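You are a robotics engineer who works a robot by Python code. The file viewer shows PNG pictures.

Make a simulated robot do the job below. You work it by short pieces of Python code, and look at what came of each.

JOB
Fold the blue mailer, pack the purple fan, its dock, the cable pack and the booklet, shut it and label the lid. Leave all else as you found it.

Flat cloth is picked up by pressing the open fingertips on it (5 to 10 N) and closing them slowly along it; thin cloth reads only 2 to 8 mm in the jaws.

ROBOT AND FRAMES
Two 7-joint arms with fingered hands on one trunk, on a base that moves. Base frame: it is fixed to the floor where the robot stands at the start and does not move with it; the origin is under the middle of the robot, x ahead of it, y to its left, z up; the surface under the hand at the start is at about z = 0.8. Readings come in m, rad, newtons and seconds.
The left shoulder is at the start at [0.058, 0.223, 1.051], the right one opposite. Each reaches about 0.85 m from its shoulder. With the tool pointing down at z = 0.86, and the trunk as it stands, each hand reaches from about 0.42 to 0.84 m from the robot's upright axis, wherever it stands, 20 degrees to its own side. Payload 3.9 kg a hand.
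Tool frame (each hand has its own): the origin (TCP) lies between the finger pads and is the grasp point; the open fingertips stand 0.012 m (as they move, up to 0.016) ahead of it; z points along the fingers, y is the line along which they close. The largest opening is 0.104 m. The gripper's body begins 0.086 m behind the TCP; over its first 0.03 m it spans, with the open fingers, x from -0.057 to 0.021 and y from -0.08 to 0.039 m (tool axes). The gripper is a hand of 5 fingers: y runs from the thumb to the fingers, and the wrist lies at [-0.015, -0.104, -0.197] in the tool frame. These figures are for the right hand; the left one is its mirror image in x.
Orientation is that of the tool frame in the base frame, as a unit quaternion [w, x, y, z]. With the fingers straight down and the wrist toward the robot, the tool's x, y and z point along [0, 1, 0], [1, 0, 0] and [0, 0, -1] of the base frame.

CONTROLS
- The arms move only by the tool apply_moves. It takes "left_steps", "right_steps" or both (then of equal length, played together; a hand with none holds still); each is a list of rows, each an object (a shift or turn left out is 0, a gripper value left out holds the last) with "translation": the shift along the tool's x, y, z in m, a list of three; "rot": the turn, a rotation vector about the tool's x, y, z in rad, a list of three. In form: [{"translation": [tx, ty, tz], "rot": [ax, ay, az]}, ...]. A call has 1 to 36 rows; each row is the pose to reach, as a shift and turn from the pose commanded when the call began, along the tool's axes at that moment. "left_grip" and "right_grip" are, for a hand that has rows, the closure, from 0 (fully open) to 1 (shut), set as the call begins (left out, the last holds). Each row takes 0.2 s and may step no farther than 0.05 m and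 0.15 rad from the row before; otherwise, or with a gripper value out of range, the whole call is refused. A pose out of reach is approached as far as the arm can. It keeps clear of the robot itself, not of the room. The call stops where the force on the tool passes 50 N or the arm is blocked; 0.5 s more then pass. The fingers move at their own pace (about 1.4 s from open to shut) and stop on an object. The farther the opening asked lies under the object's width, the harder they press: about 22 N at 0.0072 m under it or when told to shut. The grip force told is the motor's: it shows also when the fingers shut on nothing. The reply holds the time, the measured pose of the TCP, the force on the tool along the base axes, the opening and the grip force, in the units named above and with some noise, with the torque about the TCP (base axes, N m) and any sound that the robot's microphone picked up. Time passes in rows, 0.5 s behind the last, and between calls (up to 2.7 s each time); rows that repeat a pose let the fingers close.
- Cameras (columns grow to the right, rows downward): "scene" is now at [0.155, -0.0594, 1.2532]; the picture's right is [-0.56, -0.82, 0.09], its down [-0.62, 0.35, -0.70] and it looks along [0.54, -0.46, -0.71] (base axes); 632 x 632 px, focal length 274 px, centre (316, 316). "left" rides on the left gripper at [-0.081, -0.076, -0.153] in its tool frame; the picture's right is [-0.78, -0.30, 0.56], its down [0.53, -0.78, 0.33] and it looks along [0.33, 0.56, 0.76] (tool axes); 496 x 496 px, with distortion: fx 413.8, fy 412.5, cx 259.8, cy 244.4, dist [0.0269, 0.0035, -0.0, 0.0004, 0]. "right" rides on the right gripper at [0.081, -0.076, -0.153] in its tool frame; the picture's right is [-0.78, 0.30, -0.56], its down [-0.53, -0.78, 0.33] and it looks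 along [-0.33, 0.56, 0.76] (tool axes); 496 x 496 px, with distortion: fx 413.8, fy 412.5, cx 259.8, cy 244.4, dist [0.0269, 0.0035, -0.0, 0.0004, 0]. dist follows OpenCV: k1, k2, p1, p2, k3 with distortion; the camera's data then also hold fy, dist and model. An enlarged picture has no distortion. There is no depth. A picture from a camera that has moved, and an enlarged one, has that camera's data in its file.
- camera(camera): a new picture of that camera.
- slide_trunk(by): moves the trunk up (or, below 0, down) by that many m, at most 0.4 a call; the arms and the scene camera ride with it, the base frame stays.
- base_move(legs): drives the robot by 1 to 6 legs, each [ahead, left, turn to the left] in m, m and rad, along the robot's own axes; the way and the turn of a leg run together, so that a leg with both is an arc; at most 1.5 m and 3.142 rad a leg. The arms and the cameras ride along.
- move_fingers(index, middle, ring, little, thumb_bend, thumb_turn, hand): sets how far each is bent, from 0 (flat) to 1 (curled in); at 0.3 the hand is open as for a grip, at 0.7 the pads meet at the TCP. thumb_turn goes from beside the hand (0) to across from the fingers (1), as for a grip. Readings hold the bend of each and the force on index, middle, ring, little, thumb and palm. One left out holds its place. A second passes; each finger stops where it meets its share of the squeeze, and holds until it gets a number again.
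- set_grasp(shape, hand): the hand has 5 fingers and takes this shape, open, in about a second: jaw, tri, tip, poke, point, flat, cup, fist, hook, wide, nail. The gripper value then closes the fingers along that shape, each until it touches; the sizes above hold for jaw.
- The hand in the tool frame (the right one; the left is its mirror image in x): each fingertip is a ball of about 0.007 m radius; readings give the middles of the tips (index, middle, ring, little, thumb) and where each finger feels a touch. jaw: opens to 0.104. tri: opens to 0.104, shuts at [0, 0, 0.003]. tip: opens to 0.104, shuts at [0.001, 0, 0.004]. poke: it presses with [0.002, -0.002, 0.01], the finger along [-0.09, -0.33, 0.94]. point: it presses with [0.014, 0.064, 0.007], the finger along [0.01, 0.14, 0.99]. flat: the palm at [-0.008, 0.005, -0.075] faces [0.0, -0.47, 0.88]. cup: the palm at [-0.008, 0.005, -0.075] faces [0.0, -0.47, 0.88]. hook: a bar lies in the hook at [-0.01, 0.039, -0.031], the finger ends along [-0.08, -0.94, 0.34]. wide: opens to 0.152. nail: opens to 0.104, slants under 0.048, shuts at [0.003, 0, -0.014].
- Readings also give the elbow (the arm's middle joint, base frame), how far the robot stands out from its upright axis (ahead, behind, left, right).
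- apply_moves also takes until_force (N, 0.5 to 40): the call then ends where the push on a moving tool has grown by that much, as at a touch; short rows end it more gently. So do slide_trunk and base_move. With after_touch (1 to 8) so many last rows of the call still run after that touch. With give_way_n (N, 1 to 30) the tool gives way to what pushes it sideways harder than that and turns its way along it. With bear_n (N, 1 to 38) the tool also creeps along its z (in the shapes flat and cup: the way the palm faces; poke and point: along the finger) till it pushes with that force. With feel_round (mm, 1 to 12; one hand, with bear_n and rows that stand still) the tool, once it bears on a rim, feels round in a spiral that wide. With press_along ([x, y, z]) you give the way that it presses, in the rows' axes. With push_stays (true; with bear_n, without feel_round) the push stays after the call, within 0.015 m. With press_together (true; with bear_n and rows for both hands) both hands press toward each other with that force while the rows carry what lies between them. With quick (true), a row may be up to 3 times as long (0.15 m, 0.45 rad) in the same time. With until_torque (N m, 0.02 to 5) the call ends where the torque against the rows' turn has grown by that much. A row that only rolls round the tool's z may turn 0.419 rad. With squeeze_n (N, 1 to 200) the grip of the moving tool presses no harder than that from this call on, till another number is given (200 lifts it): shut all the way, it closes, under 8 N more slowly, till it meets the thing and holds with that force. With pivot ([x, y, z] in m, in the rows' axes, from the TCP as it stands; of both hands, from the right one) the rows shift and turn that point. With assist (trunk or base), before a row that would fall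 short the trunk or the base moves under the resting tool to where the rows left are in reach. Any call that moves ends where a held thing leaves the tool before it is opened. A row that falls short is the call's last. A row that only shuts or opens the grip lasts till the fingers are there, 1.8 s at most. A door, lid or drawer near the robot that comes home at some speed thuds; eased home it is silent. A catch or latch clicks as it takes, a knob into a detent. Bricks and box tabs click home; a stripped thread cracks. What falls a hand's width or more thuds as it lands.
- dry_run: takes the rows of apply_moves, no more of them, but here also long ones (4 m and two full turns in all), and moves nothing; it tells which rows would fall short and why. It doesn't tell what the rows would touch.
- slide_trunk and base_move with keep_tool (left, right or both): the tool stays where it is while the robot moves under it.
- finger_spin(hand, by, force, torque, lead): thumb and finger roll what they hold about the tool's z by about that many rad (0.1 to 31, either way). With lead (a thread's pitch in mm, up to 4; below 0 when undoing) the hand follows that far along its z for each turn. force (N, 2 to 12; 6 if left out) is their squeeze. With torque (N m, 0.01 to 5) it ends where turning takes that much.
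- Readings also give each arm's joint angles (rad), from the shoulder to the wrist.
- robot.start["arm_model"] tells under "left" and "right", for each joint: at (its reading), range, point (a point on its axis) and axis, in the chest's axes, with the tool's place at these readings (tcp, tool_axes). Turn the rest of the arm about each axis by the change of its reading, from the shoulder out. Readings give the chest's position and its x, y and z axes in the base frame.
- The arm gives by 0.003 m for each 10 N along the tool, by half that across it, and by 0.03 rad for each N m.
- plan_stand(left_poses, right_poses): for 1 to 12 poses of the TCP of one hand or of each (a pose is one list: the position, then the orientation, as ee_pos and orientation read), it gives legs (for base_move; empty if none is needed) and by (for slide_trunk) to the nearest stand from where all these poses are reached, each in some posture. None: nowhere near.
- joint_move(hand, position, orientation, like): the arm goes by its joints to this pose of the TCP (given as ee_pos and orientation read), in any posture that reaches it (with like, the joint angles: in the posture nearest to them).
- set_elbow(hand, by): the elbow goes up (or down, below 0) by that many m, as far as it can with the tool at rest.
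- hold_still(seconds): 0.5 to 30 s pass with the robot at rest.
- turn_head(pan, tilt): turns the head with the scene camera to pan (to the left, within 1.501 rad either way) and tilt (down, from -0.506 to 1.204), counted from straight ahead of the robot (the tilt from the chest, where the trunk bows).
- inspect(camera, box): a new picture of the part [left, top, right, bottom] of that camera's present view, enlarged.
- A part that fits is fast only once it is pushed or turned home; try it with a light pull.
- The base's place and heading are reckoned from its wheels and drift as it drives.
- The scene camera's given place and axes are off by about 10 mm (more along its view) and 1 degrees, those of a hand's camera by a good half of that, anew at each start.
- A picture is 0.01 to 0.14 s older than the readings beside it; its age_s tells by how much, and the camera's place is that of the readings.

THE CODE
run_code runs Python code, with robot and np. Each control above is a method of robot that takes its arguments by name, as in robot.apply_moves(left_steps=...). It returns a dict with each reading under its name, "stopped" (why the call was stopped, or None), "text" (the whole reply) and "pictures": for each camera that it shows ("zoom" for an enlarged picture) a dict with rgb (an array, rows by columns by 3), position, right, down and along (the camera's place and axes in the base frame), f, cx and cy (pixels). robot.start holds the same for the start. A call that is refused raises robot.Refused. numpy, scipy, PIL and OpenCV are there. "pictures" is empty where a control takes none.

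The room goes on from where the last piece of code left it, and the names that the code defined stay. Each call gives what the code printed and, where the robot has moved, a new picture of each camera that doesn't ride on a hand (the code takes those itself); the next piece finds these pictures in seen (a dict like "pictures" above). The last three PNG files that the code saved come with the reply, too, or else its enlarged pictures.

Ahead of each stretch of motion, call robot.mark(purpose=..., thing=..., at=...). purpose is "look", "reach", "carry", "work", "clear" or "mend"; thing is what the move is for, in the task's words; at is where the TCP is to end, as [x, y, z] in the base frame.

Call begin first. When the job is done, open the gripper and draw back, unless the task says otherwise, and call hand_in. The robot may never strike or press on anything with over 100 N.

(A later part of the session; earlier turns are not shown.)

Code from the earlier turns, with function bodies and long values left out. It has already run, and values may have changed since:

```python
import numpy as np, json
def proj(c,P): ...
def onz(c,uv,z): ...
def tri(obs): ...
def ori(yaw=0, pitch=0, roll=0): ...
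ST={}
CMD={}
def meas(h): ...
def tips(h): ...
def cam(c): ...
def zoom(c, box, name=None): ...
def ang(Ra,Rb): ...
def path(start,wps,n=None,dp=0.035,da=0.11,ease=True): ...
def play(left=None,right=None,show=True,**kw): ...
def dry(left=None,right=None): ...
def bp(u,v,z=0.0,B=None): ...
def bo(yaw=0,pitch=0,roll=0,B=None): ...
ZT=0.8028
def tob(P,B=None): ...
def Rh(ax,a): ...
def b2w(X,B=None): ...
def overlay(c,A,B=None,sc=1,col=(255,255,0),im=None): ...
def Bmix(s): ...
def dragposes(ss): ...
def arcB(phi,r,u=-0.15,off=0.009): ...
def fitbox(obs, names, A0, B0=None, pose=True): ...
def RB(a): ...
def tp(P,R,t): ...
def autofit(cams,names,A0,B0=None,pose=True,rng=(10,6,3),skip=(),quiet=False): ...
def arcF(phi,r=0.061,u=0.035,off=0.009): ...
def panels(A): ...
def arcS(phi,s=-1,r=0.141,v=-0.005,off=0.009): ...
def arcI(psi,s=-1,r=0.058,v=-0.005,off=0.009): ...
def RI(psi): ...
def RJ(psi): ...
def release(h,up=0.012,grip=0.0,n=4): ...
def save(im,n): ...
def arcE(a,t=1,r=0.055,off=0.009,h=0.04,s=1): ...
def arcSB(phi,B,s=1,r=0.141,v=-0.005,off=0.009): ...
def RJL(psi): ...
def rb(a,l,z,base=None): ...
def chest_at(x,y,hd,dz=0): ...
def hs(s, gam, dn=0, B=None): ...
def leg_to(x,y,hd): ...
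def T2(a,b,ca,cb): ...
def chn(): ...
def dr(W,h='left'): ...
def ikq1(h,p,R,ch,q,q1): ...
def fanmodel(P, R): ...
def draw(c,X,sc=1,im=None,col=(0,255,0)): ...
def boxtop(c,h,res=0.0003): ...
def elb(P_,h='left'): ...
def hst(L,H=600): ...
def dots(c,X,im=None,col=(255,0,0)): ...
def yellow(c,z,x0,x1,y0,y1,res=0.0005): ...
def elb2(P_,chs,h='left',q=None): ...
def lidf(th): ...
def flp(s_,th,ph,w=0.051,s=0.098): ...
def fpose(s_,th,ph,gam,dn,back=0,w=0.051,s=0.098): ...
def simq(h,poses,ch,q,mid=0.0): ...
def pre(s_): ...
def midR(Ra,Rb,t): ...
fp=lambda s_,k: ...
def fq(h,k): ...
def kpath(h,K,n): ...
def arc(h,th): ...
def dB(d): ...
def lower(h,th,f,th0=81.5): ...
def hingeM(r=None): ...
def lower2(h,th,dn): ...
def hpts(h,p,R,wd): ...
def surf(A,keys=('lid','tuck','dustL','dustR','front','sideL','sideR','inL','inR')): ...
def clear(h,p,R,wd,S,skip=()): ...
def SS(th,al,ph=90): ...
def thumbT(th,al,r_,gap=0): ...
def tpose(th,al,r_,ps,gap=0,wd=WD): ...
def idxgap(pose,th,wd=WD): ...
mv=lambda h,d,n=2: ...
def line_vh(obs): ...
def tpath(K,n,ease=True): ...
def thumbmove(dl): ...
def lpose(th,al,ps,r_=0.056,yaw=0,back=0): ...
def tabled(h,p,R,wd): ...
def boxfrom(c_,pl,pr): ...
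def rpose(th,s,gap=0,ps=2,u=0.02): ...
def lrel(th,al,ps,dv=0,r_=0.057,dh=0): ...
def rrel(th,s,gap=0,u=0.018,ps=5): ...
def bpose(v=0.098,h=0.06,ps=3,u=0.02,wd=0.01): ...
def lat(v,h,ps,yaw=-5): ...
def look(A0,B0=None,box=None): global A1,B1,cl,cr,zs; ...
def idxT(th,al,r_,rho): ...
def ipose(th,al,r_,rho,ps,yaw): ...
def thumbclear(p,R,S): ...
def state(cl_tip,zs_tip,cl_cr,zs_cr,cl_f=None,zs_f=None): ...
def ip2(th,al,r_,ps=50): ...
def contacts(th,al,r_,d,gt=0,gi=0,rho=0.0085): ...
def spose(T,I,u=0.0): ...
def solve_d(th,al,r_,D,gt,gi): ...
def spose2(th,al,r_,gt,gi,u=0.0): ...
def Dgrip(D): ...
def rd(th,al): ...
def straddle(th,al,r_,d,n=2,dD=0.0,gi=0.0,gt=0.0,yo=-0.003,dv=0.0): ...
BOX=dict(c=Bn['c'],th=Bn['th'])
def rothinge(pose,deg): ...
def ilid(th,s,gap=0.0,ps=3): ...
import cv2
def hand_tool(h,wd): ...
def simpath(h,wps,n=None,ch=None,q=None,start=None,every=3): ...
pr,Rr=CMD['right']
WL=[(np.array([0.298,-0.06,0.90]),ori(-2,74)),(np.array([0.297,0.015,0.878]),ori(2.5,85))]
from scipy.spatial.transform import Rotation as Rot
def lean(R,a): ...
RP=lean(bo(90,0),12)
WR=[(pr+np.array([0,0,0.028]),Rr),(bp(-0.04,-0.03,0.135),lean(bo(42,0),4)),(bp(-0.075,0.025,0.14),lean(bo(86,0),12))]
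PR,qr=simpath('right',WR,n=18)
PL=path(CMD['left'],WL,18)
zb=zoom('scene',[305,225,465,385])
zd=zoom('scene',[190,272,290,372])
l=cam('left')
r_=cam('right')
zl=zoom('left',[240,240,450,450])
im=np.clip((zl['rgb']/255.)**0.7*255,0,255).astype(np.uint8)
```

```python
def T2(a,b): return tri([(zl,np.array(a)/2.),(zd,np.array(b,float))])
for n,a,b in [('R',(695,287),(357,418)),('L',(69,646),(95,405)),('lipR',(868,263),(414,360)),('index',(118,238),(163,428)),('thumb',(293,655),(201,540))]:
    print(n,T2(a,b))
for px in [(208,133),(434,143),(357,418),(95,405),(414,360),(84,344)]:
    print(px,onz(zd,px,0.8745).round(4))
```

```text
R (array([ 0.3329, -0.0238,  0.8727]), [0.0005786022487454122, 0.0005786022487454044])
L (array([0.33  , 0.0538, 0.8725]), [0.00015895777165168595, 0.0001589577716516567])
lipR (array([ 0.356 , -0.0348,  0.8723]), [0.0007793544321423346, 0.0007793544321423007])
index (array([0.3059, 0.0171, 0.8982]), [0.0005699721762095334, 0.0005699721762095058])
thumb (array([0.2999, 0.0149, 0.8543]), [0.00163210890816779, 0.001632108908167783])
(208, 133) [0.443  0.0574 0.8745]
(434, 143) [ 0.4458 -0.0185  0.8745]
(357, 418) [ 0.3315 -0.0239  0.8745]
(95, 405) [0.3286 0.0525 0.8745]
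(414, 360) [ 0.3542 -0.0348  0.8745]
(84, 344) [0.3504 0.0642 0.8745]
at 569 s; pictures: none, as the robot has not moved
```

```python
robot.mark(purpose='reach',thing='label',at=[0.3365,0.015,0.8755])
Pk=np.array([0.3365,0.0145,0.8755]); Rk=ori(2.1,87)
r=play(left=path(CMD['left'],[(Pk,Rk)],4),until_force=3)
zl=zoom('left',[200,220,410,430]); zd=zoom('scene',[190,272,290,372])
im=np.clip((zl['rgb']/255.)**0.7*255,0,255).astype(np.uint8)
save(hst([im,zd['rgb']],700),'a.png')
print(tips('left')[[0,4]])
```

```text
> left joints allow a turn about the tool's z of: [4.363, -2.793]
  > stops so far: 1
left p [0.336  0.0146 0.8751] F [-0.8, -0.8, 0.6] w 0.0296 ff [0.1, 0.0, 0.0, 0.0, 0.2, 0.0] q [0.766, 0.85, -1.621, 1.986, -1.567, -1.548, 2.042]
right p [ 0.5395 -0.3381  0.9404] F [-0.4, -0.4, 0.2] w 0.081 ff [0.1, 0.0, 0.0, 0.0, 0.0, 0.0] q [1.592, 0.611, -1.18, 1.004, 1.874, -1.422, -1.307]
[[0.3409 0.0145 0.8971]
 [0.3378 0.0151 0.8524]]
at 571 s; pictures: scene, a.png
```

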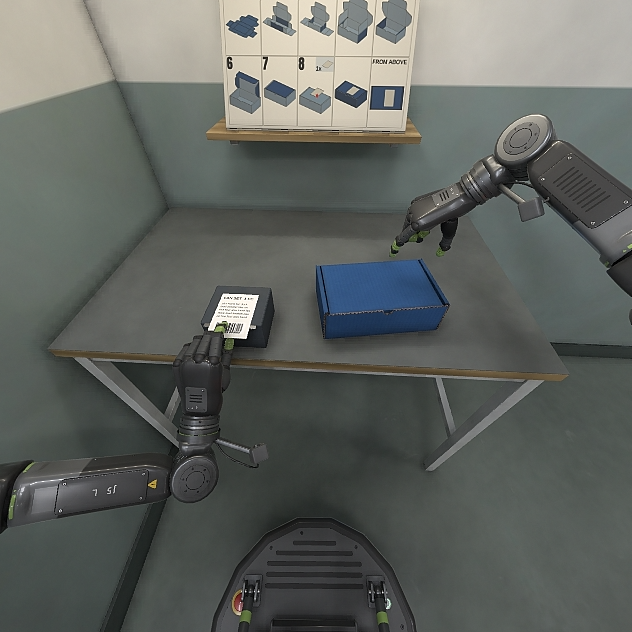

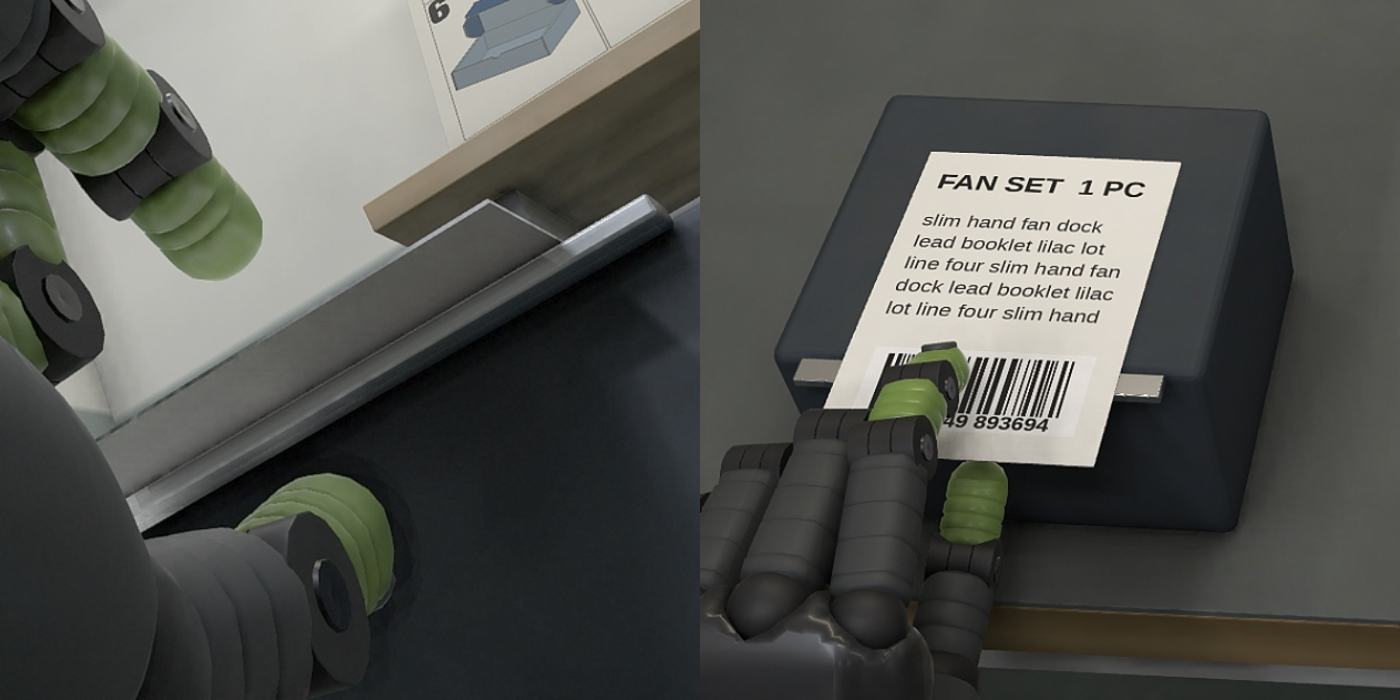

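```python
robot.mark(purpose='reach',thing='label',at=[0.3365,0.015,0.8755])
r=play(left=[CMD['left']]*3,left_grip=1.0,squeeze_n=10)
zl=zoom('left',[200,220,410,430]); zd=zoom('scene',[190,272,290,372])
im=np.clip((zl['rgb']/255.)**0.7*255,0,255).astype(np.uint8)
save(hst([im,zd['rgb']],700),'a.png')
print(tips('left')[[0,4]],ST['left_fingertips'],ST['left_grasp_force'],ST.get('left_touch'))
```

```text
> left joints allow a turn about the tool's z of: [4.363, -2.793]
  > stops so far: 1
left p [0.3376 0.0163 0.8752] F [1.7, -0.5, 0.9] w 0.0 ff [9.2, 0.0, 0.1, 0.1, 8.2, 0.0] q [0.766, 0.85, -1.62, 1.986, -1.566, -1.548, 2.042]
right p [ 0.5397 -0.3379  0.9403] F [0.0, 0.1, -0.1] w 0.081 ff [0.1, 0.1, 0.0, 0.1, 0.1, 0.1] q [1.59, 0.611, -1.18, 1.004, 1.874, -1.421, -1.309]
[[0.3426 0.0149 0.8788]
 [0.3399 0.0164 0.8684]] [[-0.0016, 0.0038, 0.0048], [0.0088, -0.0031, -0.0514], [0.0255, -0.0068, -0.0589], [0.0353, -0.0084, -0.0654], [0.0, -0.0067, 0.0026]] 9.9 [[-0.0027, 0.0005, 0.0044], None, None, None, [-0.0004, -0.0016, 0.002]]
at 573 s; pictures: scene, a.png
```

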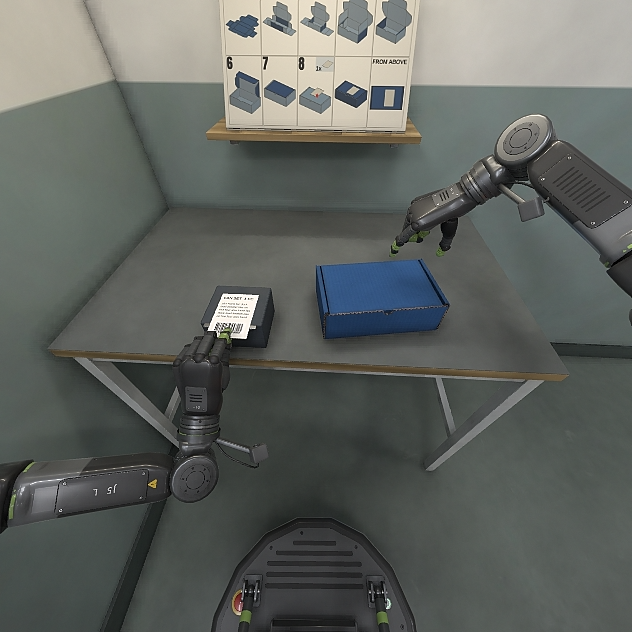

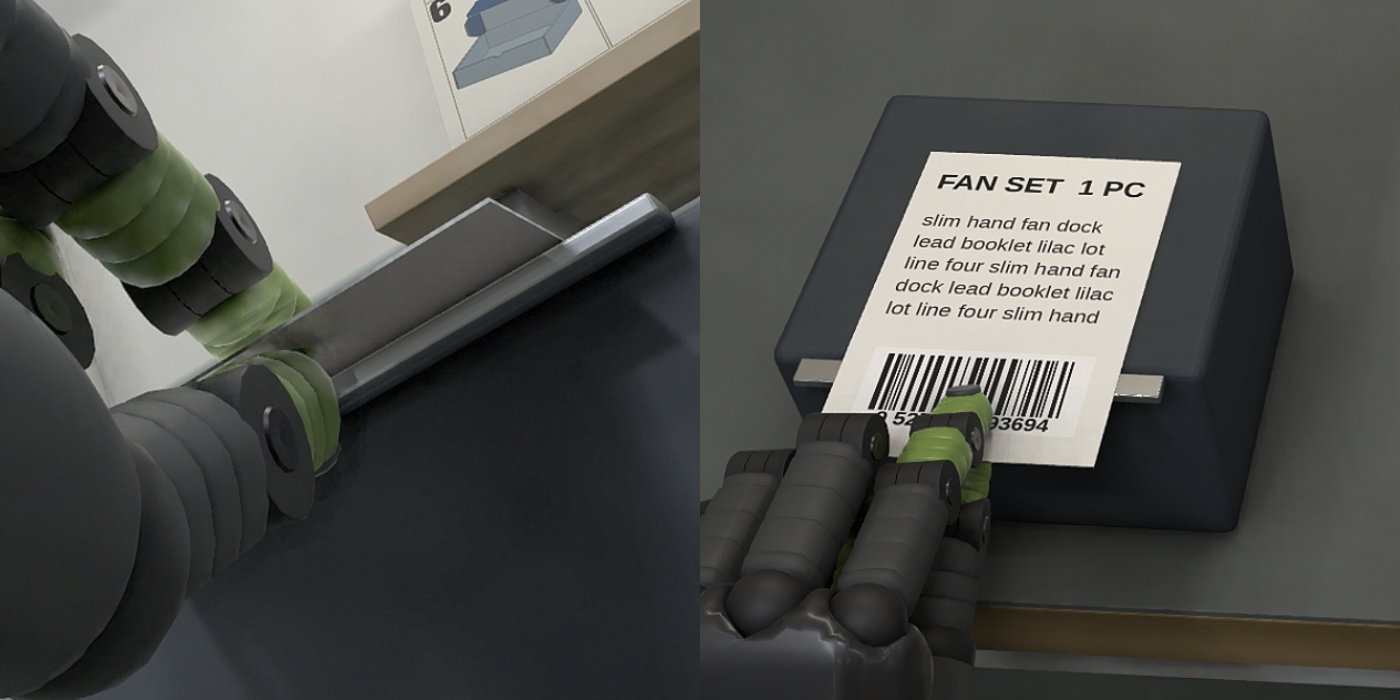

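```python
robot.mark(purpose='work',thing='label',at=[0.328,0.014,0.903])
r=play(left=path(CMD['left'],[(np.array([0.328,0.0142,0.903]),ori(2.1,83))],6),until_force=8)
zl=zoom('left',[160,160,496,496]); zd=zoom('scene',[180,262,300,382])
im=np.clip((zl['rgb']/255.)**0.7*255,0,255).astype(np.uint8)
save(hst([im,zd['rgb']],700),'a.png')
print(r['stopped'],r.get('heard'),ST['left_fingertips'],ST['left_grasp_force'],ST.get('left_touch'))
```

```text
> left joints allow a turn about the tool's z of: [4.538, -2.793]
  > stops so far: 1
left p [0.3296 0.0157 0.9038] F [-0.2, 0.2, -0.9] w 0.0 ff [9.1, 0.0, 0.0, 0.0, 9.0, 0.0] q [0.782, 0.911, -1.59, 2.149, -1.468, -1.494, 1.941]
right p [ 0.5395 -0.3381  0.9404] F [0.3, 0.1, -0.2] w 0.081 ff [0.0, 0.0, 0.0, 0.1, 0.0, 0.0] q [1.592, 0.611, -1.18, 1.004, 1.874, -1.422, -1.309]
None None [[-0.0016, 0.0038, 0.0048], [0.009, -0.0019, -0.0591], [0.0245, -0.0051, -0.0649], [0.0365, -0.0056, -0.0703], [0.0, -0.0067, 0.0026]] 9.9 [[-0.0011, -0.0006, 0.0028], None, None, None, [-0.0011, -0.0007, 0.0028]]
at 575 s; pictures: scene, a.png
```

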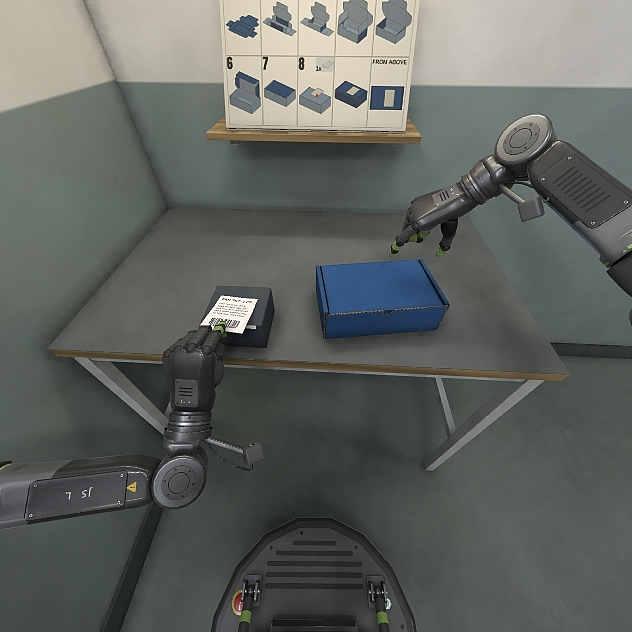

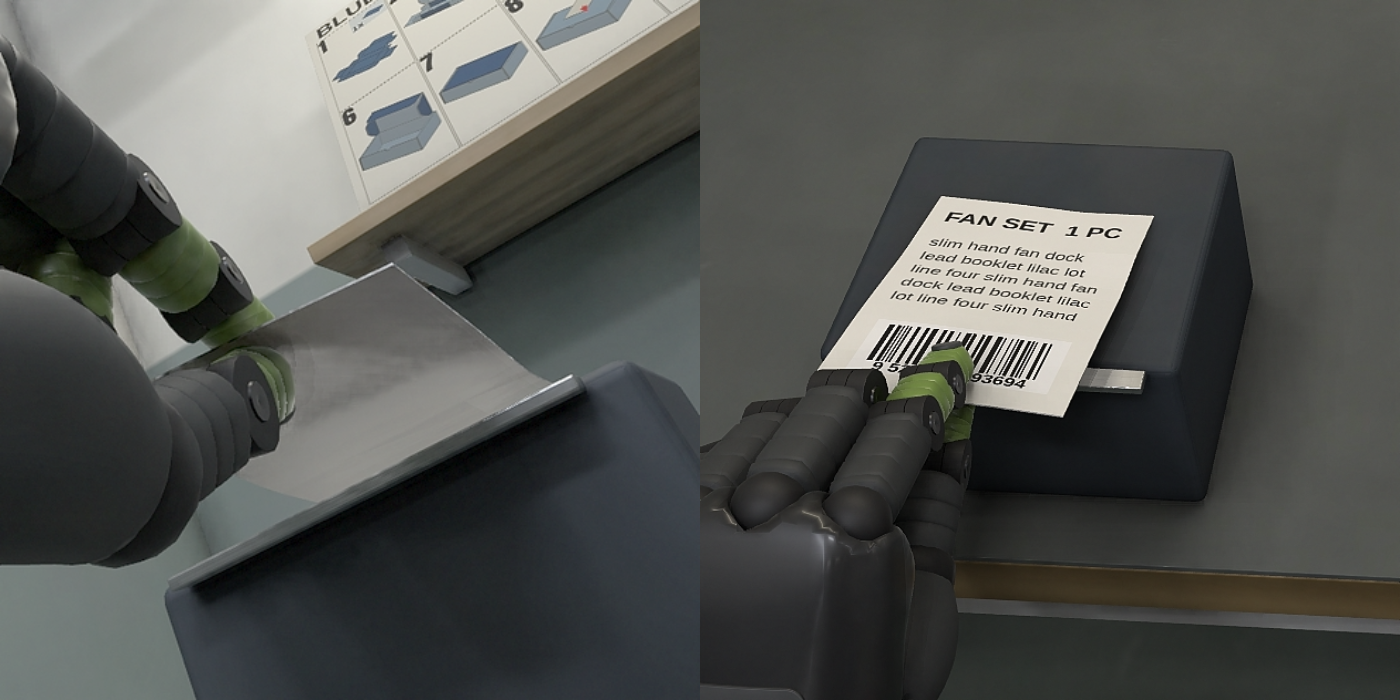

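```python
robot.mark(purpose='carry',thing='label',at=[0.35,-0.085,0.968])
W=[(np.array([0.328,0.008,0.945]),ori(2.5,81)),(np.array([0.335,-0.03,0.965]),ori(4,79)),(np.array([0.352,-0.085,0.968]),ori(6,77))]
P_=path(CMD['left'],W,9)
o,qq=simq('left',P_,chn(),np.array(ST['left_joint angles'])); print(np.round(o[[0,3,6,8]],2))
print(dr(W,'left'))
```

```text
[[ 0.8   0.92 -1.58  2.2  -1.43 -1.48  1.88  0.03  0.3   0.92  0.12  0.02  0.84  0.    0.  ]
 [ 0.85  0.87 -1.53  2.32 -1.29 -1.48  1.7   0.04  0.29  0.92  0.12 -0.    0.89  0.    0.  ]
 [ 0.87  0.65 -1.5   2.29 -1.2  -1.53  1.49  0.09  0.24  0.89  0.13 -0.06  0.91  0.    0.  ]
 [ 0.89  0.54 -1.49  2.23 -1.17 -1.56  1.42  0.11  0.21  0.88  0.14 -0.09  0.91  0.    0.  ]]
every row is in reach
at 575 s; pictures: scene
```

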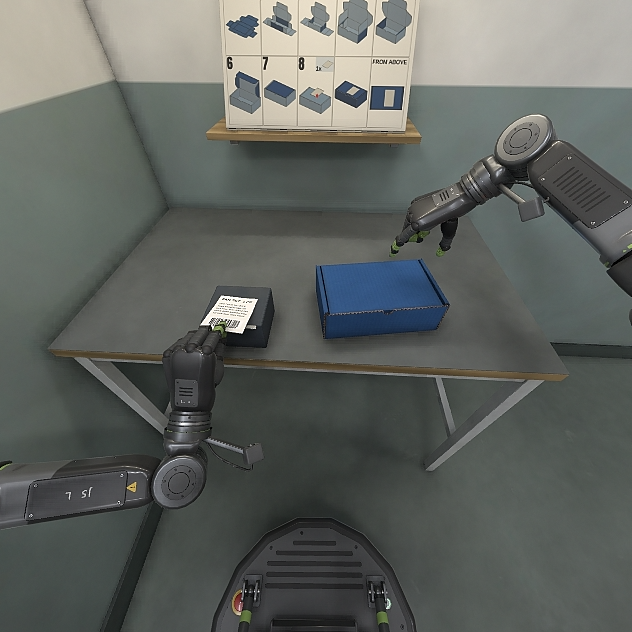

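```python
r=play(left=P_)
zl=zoom('left',[140,140,496,496]); zd=zoom('scene',[220,240,350,370])
im=np.clip((zl['rgb']/255.)**0.7*255,0,255).astype(np.uint8)
r_=cam('right')
save(hst([im,zd['rgb']],700),'a.png'); save(r_['rgb'],'b.png')
print(r['stopped'],r.get('heard'),ST['left_fingertips'],ST['left_grasp_force'],ST.get('left_touch'))
```

```text
> left joints allow a turn about the tool's z of: [4.014, -1.745]
  > stops so far: 1
left p [ 0.3536 -0.0855  0.9705] F [0.8, 1.1, -0.5] w 0.0 ff [8.9, 0.0, 0.0, 0.1, 9.0, 0.0] q [0.911, 0.55, -1.501, 2.246, -1.159, -1.571, 1.433]
right p [ 0.5395 -0.3385  0.9407] F [0.3, 0.8, -0.5] w 0.081 ff [0.0, 0.0, 0.1, 0.0, 0.0, 0.0] q [1.592, 0.613, -1.18, 1.007, 1.874, -1.422, -1.306]
None None [[-0.0016, 0.0038, 0.0048], [0.009, -0.0019, -0.0591], [0.0245, -0.0051, -0.0649], [0.0365, -0.0056, -0.0703], [0.0, -0.0067, 0.0026]] 10.2 [[-0.0004, -0.0011, 0.0032], None, None, None, [-0.001, -0.0009, 0.0028]]
at 577 s; pictures: scene, a.png, b.png
```

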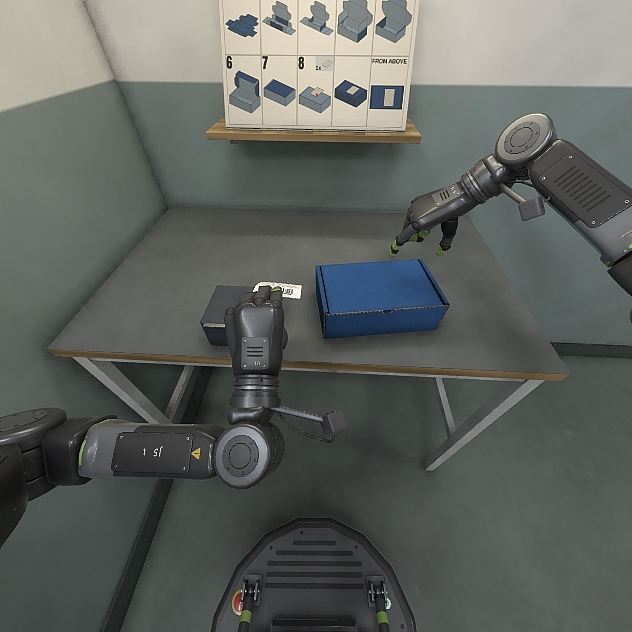

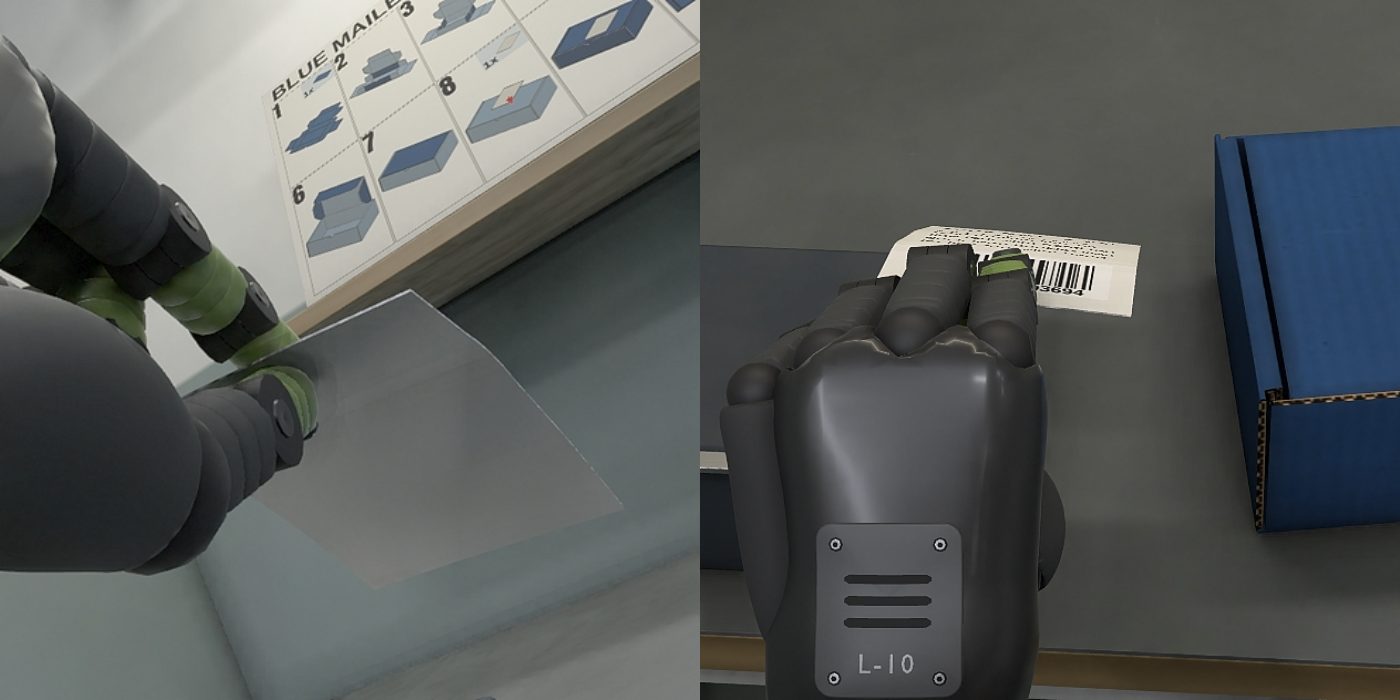

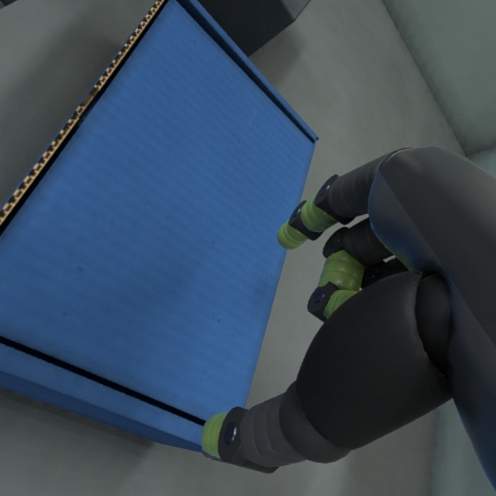

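```python
def T2(a,b): return tri([(zl,np.array(a)*496/700.),(zd,np.array(b,float)*632/700)])
pL,RL=meas('left')
bias=np.array([0.003,-0.0005,-0.0014])
res={}
for n,a,b in [('nearR',(411,289),(432,317)),('bendR',(480,343),(436,268)),('farR',(623,508),(440,245)),('farL',(380,589),(228,226))]:
    X,e=T2(a,b); X=X-bias; res[n]=X
    print(n,X.round(4),np.round(e,4),'rel',(X-pL).round(4),'tool',(RL.T@(X-pL)).round(4))
print(np.linalg.norm(res['farR']-res['farL']),np.linalg.norm(res['farR']-res['bendR']),np.linalg.norm(res['nearR']-res['bendR']))
d=res['farL']-res['farR']; print('yaw of far edge',np.degrees(np.arctan2(-d[0],d[1])),'roll',np.degrees(np.arcsin(d[2]/np.linalg.norm(d))))
z2=zoom('scene',[245,268,315,312]); save(z2['rgb'],'a.png')
```

```text
nearR [ 0.3468 -0.1243  0.9684] [0.001 0.001] rel [-0.0068 -0.0388 -0.0021] tool [-0.0379 -0.0045 -0.0098]
bendR [ 0.3801 -0.1202  0.957 ] [0.0007 0.0007] rel [ 0.0265 -0.0347 -0.0135] tool [-0.0371 -0.0081  0.0254]
farR [ 0.4454 -0.1106  0.9083] [0.0006 0.0006] rel [ 0.0918 -0.0251 -0.0622] tool [-0.0338 -0.0408  0.1006]
farL [ 0.4417 -0.0331  0.9144] [0.001 0.001] rel [ 0.0881  0.0524 -0.0561] tool [ 0.0437 -0.0338  0.103 ]
0.07786704407725299 0.08203894232299494 0.03542738528595832
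yaw of far edge 2.672836399259249 roll 4.479379998262234
at 577 s; pictures: a.png
```

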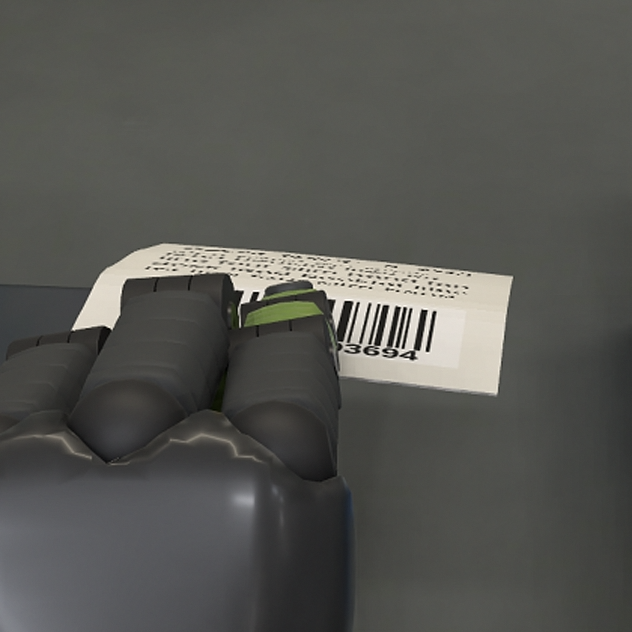

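```python
cs=[(76,353),(575,315),(43,157),(464,131)]
for zz in (0.077,0.079):
    X=np.array([onz(zb,c,ZT+zz) for c in cs]); print(zz,np.array([tob(x) for x in X]).round(4).tolist(), tob(X.mean(0)).round(4))
for px in [(76,447),(524,411)]: print(tob(onz(zb,px,ZT)).round(4))
rc=cam('right')
zr=zoom('right',[0,0,496,496])
print(zr['rgb'].shape)
for nm,P in [('backL',bp(0.1285,0.078,0.079)),('frontL',bp(0.1285,-0.079,0.079)),('backR',bp(-0.1285,0.078,0.079))]:
    print(nm,proj(zr,P))
save(cv2.resize(zr['rgb'],None,fx=2,fy=2),'a.png')
```

```text
0.077 [[[0.1276, -0.0796, 0.077]], [[-0.126, -0.0795, 0.077]], [[0.1276, 0.0766, 0.077]], [[-0.1265, 0.076, 0.077]]] [[ 0.0007 -0.0016  0.077 ]]
0.079 [[[0.1279, -0.0814, 0.079]], [[-0.1244, -0.0814, 0.079]], [[0.1279, 0.0739, 0.079]], [[-0.1249, 0.0734, 0.079]]] [[ 0.0016 -0.0039  0.079 ]]
[[ 0.1256 -0.0783  0.    ]]
[[-0.126  -0.0789  0.    ]]
(496, 496, 3)
backL [317.4509 136.5438]
frontL [174.6718 -23.028 ]
backR [228.5652 466.0275]
at 577 s; pictures: a.png
```

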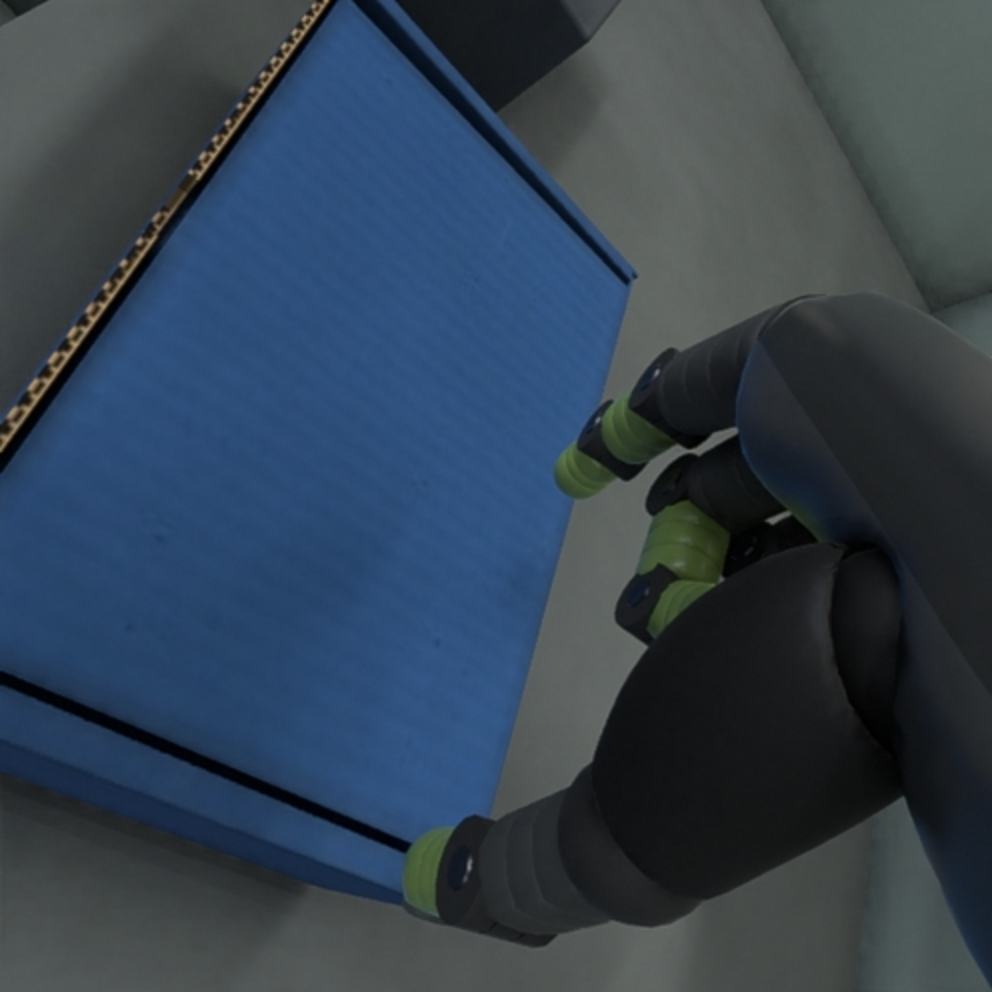

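```python
def lo(yaw,pitch,roll):  # yaw relative to the box, roll about the forward axis
    return Rot.from_euler('z',BOX['th']+yaw,degrees=True).as_matrix()@Rot.from_euler('x',roll,degrees=True).as_matrix()@ori(0,pitch)
W=[(bp(0.09,-0.085,0.162),lo(-2,77,-2)),(bp(0.02,-0.055,0.153),lo(0,77,-4)),(bp(-0.020,-0.037,0.147),lo(1,77,-4.5))]
P_=path(CMD['left'],W,12)
o,qq=simq('left',P_,chn(),np.array(ST['left_joint angles'])); print(np.round(o[[0,3,6,9,11]],2))
W2=W+[(bp(-0.020,-0.036,0.132),lo(1,77,-4.5)),(bp(-0.020,-0.044,0.110),lo(1,77,-4.5))]
print(dr(W2,'left'))
```

```text
[[ 0.91  0.48 -1.5   2.2  -1.17 -1.59  1.41  0.12  0.19  0.88  0.14 -0.11  0.91  0.    0.  ]
 [ 0.93  0.27 -1.49  2.01 -1.16 -1.62  1.38  0.14  0.13  0.87  0.16 -0.17  0.91  0.    0.  ]
 [ 0.95  0.05 -1.46  1.73 -1.16 -1.61  1.43  0.16  0.06  0.87  0.2  -0.24  0.91  0.    0.  ]
 [ 0.97 -0.15 -1.44  1.41 -1.16 -1.58  1.55  0.17 -0.01  0.88  0.24 -0.3   0.9   0.    0.  ]
 [ 0.99 -0.26 -1.43  1.21 -1.16 -1.55  1.62  0.17 -0.04  0.89  0.26 -0.33  0.89  0.    0.  ]]
every row is in reach
at 577 s; pictures: scene
```

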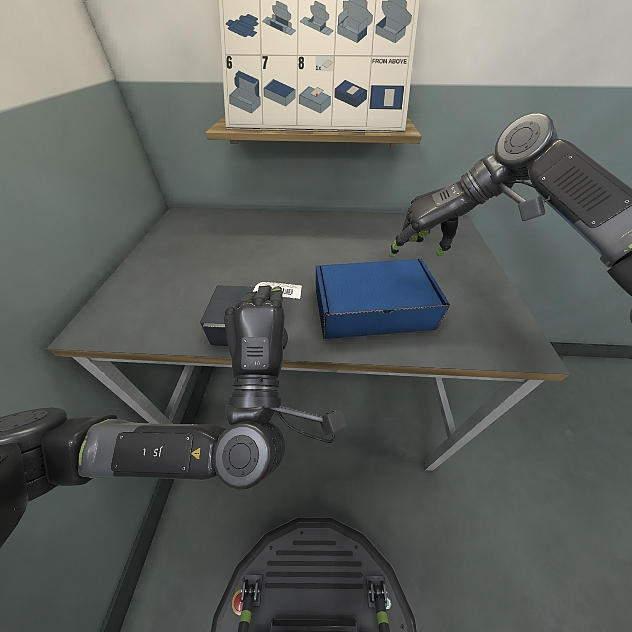

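```python
robot.mark(purpose='carry',thing='label',at=[float(x) for x in W[-1][0].round(3)])
r=play(left=P_)
zl=zoom('left',[140,140,496,496]); zb2=zoom('scene',[305,225,465,385]); zr=zoom('right',[0,0,496,496])
im=np.clip((zl['rgb']/255.)**0.7*255,0,255).astype(np.uint8)
save(cv2.resize(im,None,fx=2,fy=2),'a.png'); save(cv2.resize(zr['rgb'],None,fx=2,fy=2),'b.png'); save(zb2['rgb'],'c.png')
print(r['stopped'],tob(meas('left')[0]),ST['left_elbow'])
```

```text
> left joints allow a turn about the tool's z of: [3.142, -0.175]
  > stops so far: 1
left p [ 0.4694 -0.2969  0.952 ] F [-0.1, -0.1, 0.1] w 0.0 ff [9.2, 0.0, 0.1, 0.0, 8.8, 0.1] q [1.033, -0.243, -1.477, 1.239, -1.103, -1.592, 1.635]
right p [ 0.54  -0.338  0.941] F [-0.6, 0.7, -0.8] w 0.081 ff [0.0, 0.1, 0.1, 0.0, 0.0, 0.0] q [1.592, 0.611, -1.18, 1.009, 1.873, -1.421, -1.304]
None [[-0.0211 -0.0382  0.1492]] [0.1712, -0.0416, 0.9016]
at 581 s; pictures: scene, a.png, b.png, c.png
```

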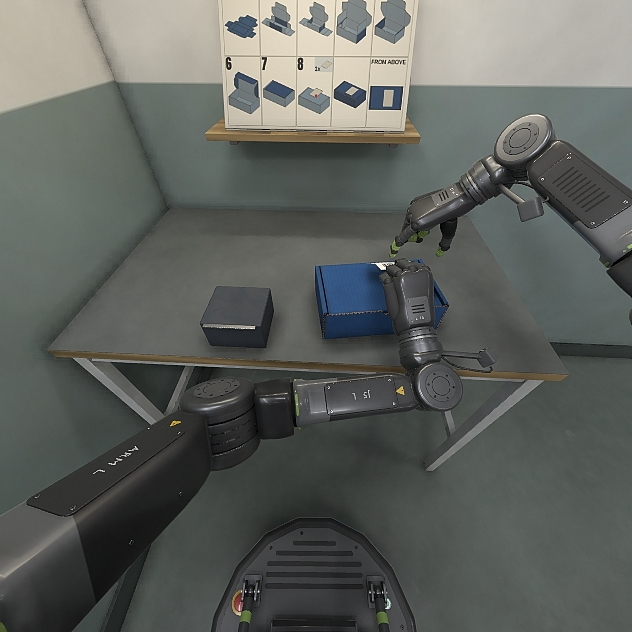

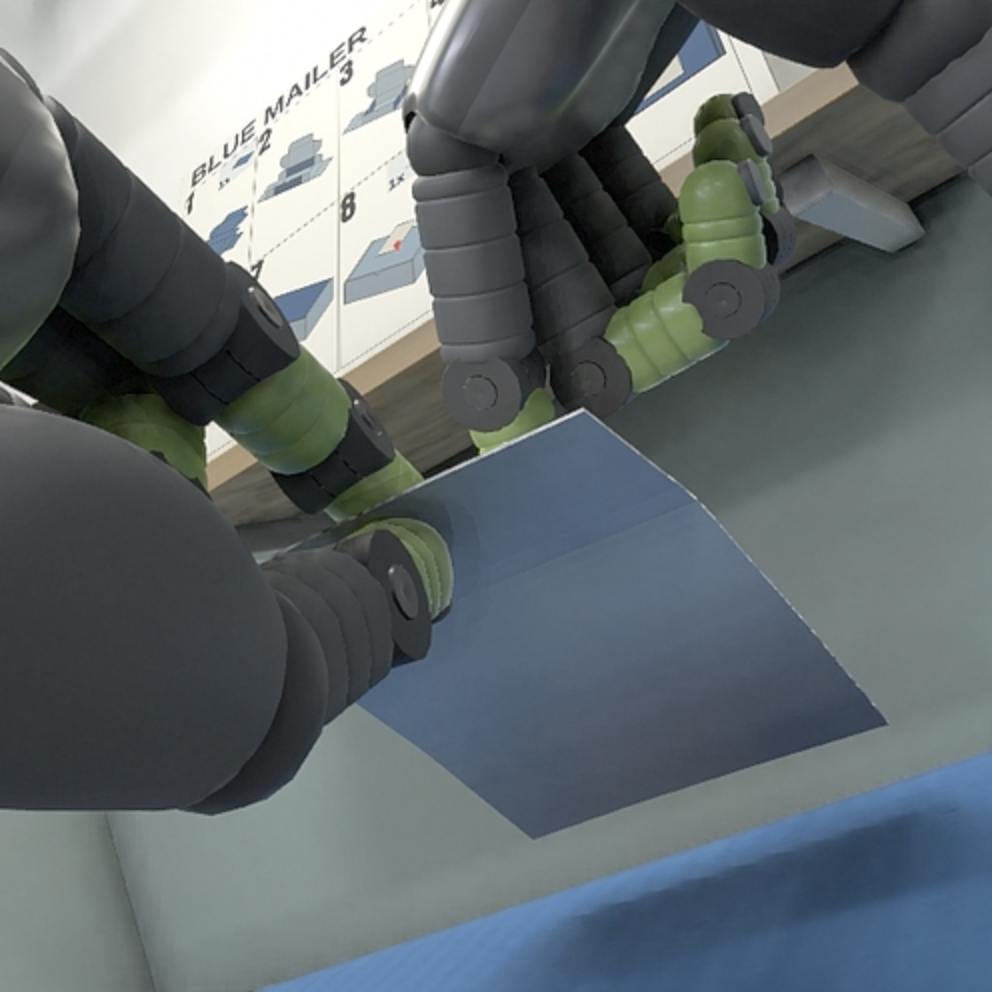

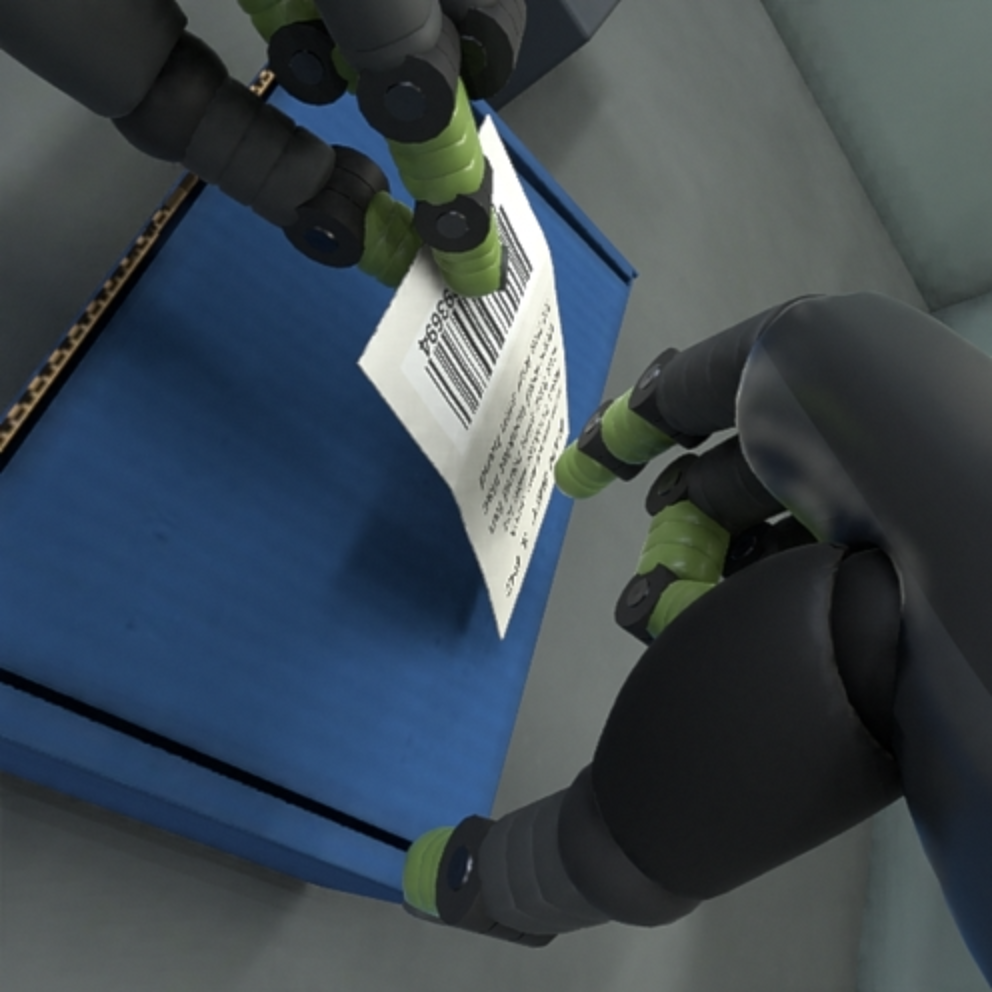

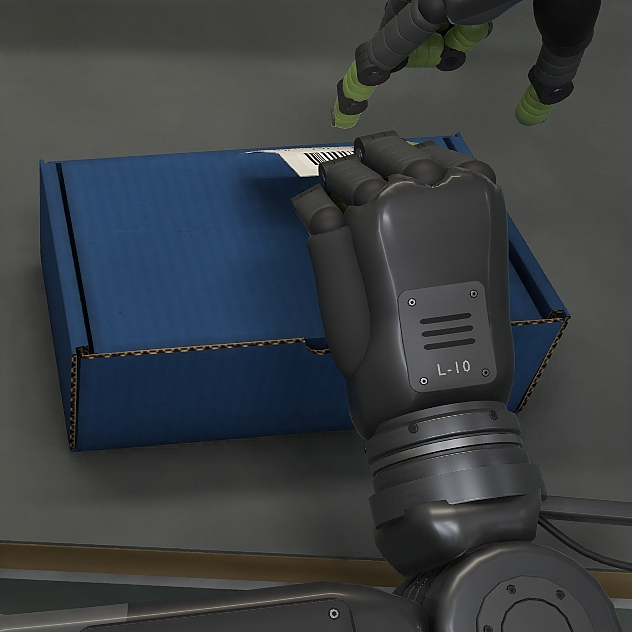

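```python
A=lambda p:np.array(p,float)
obs={'nearR':[(zl,A((584,409))/2),(zr,A((359,363))/2)],
'bendR':[(zl,A((695,497))/2),(zr,A((454,493))/2)],
'farR':[(zl,A((888,724))/2),(zr,A((502,639))/2)],
'farL':[(zl,A((534,839))/2),(zr,A((568,432))/2)],
'farL s':[(zb2,A((247,153))),(zr,A((568,432))/2)],
'nearL s':[(zb2,A((301,177))),(zr,A((491,116))/2)],
'bendL s':[(zb2,A((276,152))),(zr,A((551,258))/2)],
'box backL':[(zb2,A((40,160))),(zr,A((637,275))/2)],
'R index':[(zb2,A((346,118))),(zr,A((578,474))/2)]}
for k,o in obs.items():
    X,e=tri(o); print(k,tob(X).round(4),np.round(e,4))
print('tips',tob(tips('right')[0]),tob(tips('left')[0]),tob(tips('left')[4]))
# lid back edge as the right camera sees it
for px in [(632,285),(575,500),(495,810),(0,452),(195,180),(0,672),(410,843)]: print(px,tob(onz(zr,A(px)/2,ZT+0.077)).round(4))
for px in [(265,988),(990,753)]:
    c=zl; d=c['along']+ (px[0]/2-c['cx'])/c['f']*c['right']+(px[1]/2-c['cy'])/c['f']*c['down']
    p0=tob(c['position'])[0]; p1=tob(c['position']+d)[0]; t=(0.076-p0[1])/(p1[1]-p0[1]); print('left cam back edge',(p0+t*(p1-p0)).round(4))
```

```text
nearR [[-0.0594 -0.0444  0.1501]] [0.0018 0.0018]
bendR [[-0.0598 -0.0082  0.1363]] [0.0016 0.0016]
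farR [[-0.0593  0.053   0.0892]] [0.0023 0.0023]
farL [[0.0183 0.055  0.0899]] [0.0017 0.0017]
farL s [[0.0137 0.0487 0.0957]] [0.0013 0.0013]
nearL s [[ 0.0176 -0.0436  0.1514]] [0.0014 0.0014]
bendL s [[ 0.0174 -0.0059  0.1368]] [0.0008 0.0008]
box backL [[0.1276 0.078  0.0766]] [0.0005 0.0005]
R index [[-0.0289  0.0258  0.1321]] [0.0013 0.0013]
tips [[-0.0285  0.0274  0.1343]] [[-0.0224 -0.0326  0.152 ]] [[-0.0216 -0.0371  0.1421]]
(632, 285) [[0.1202 0.077  0.077 ]]
(575, 500) [[0.0102 0.0774 0.077 ]]
(495, 810) [[-0.0974  0.0786  0.077 ]]
(0, 452) [[-0.0772 -0.077   0.077 ]]
(195, 180) [[ 0.0112 -0.0777  0.077 ]]
(0, 672) [[-0.1154 -0.0547  0.077 ]]
(410, 843) [[-0.1144  0.053   0.077 ]]
left cam back edge [0.1141 0.076  0.0738]
left cam back edge [-0.0726  0.076   0.0746]
at 581 s; pictures: none, as the robot has not moved
```

```python
WL=[(bp(-0.0197,-0.034,0.133),lo(1.3,77,-4.5)),(bp(-0.0197,-0.039,0.122),lo(1.3,74,-4.5)),(bp(-0.0197,-0.044,0.109),lo(1.3,70,-4.5))]
WR=[(bp(-0.045,0.038,0.13),lean(bo(88,0),12)),(bp(-0.0205,0.044,0.102),RP)]
PL=path(CMD['left'],WL,9); PR=path(CMD['right'],WR,9)
def hh(pl,pr_,wl=0.0,wr=0.04):
    A_,ra=hpts('left',pl[0],pl[1],wl); B_,rb=hpts('right',pr_[0],pr_[1],wr)
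    D=np.linalg.norm(A_[:,None]-B_[None],axis=2)-ra[:,None]-rb[None]
    i,j=np.unravel_index(D.argmin(),D.shape); return round(D.min(),3),int(i),int(j)
print([hh(a,b) for a,b in zip(PL,PR)])
for v in (0.044,0.02,0.0,-0.01): print(v,hh(PL[-1],(bp(-0.0205,v,0.087),RP)))
print(dr(WL,'left'),dr(WR,'right'))
print(tob(meas('right')[0]),tob(CMD['right'][0]))
```

```text
[(np.float64(0.038), 0, 2), (np.float64(0.04), 0, 1), (np.float64(0.043), 0, 1), (np.float64(0.048), 0, 1), (np.float64(0.053), 0, 1), (np.float64(0.057), 0, 1), (np.float64(0.061), 0, 1), (np.float64(0.064), 0, 1), (np.float64(0.066), 0, 1)]
0.044 (np.float64(0.059), 2, 17)
0.02 (np.float64(0.043), 1, 3)
0.0 (np.float64(0.025), 0, 9)
-0.01 (np.float64(0.016), 0, 9)
every row is in reach every row is in reach
[[-0.0756  0.0227  0.1382]] [[-0.075  0.025  0.14 ]]
at 581 s; pictures: scene
```

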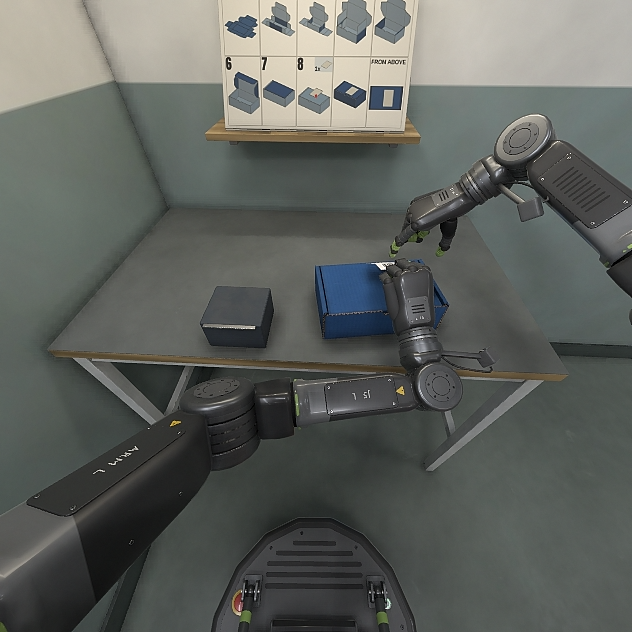

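```python
WR=[(bp(-0.045,0.040,0.13),lean(bo(88,0),12)),(bp(-0.020,0.049,0.103),RP)]
PR=path(CMD['right'],WR,9)
robot.mark(purpose='carry',thing='label',at=[float(x) for x in WL[-1][0].round(3)])
r=play(left=PL,right=PR,right_grip=0.66)
def pics():
    global zl,zb2,zr
    zl=zoom('left',[140,140,496,496]); zb2=zoom('scene',[305,225,465,385]); zr=zoom('right',[0,0,496,496])
    im=np.clip((zl['rgb']/255.)**0.7*255,0,255).astype(np.uint8)
    save(cv2.resize(im,None,fx=2,fy=2),'a.png'); save(cv2.resize(zr['rgb'],None,fx=2,fy=2),'b.png'); save(zb2['rgb'],'c.png')
pics()
print(r['stopped'],r.get('heard'),tob(meas('left')[0]),tob(tips('right')[[0,4]]))
```

```text
> left joints allow a turn about the tool's z of: [3.142, -0.175]
  > right joints allow a turn about the tool's z of: [3.84, -0.349]
  > stops so far: 1
left p [ 0.4619 -0.2968  0.9123] F [-0.2, 0.2, -0.6] w 0.0 ff [9.2, 0.0, 0.0, 0.0, 8.8, 0.0] q [1.019, -0.241, -1.513, 1.251, -0.986, -1.63, 1.649]
right p [ 0.554  -0.2794  0.9034] F [-0.1, -1.2, 0.1] w 0.0369 ff [0.0, 0.0, 0.1, 0.1, 0.1, 0.0] q [1.557, 0.442, -1.189, 0.857, 1.84, -1.386, -1.386]
None None [[-0.0195 -0.0455  0.1095]] [[ 0.0045  0.0485  0.0968]
 [-0.0469  0.0487  0.0982]]
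at 584 s; pictures: scene, a.png, b.png, c.png
```

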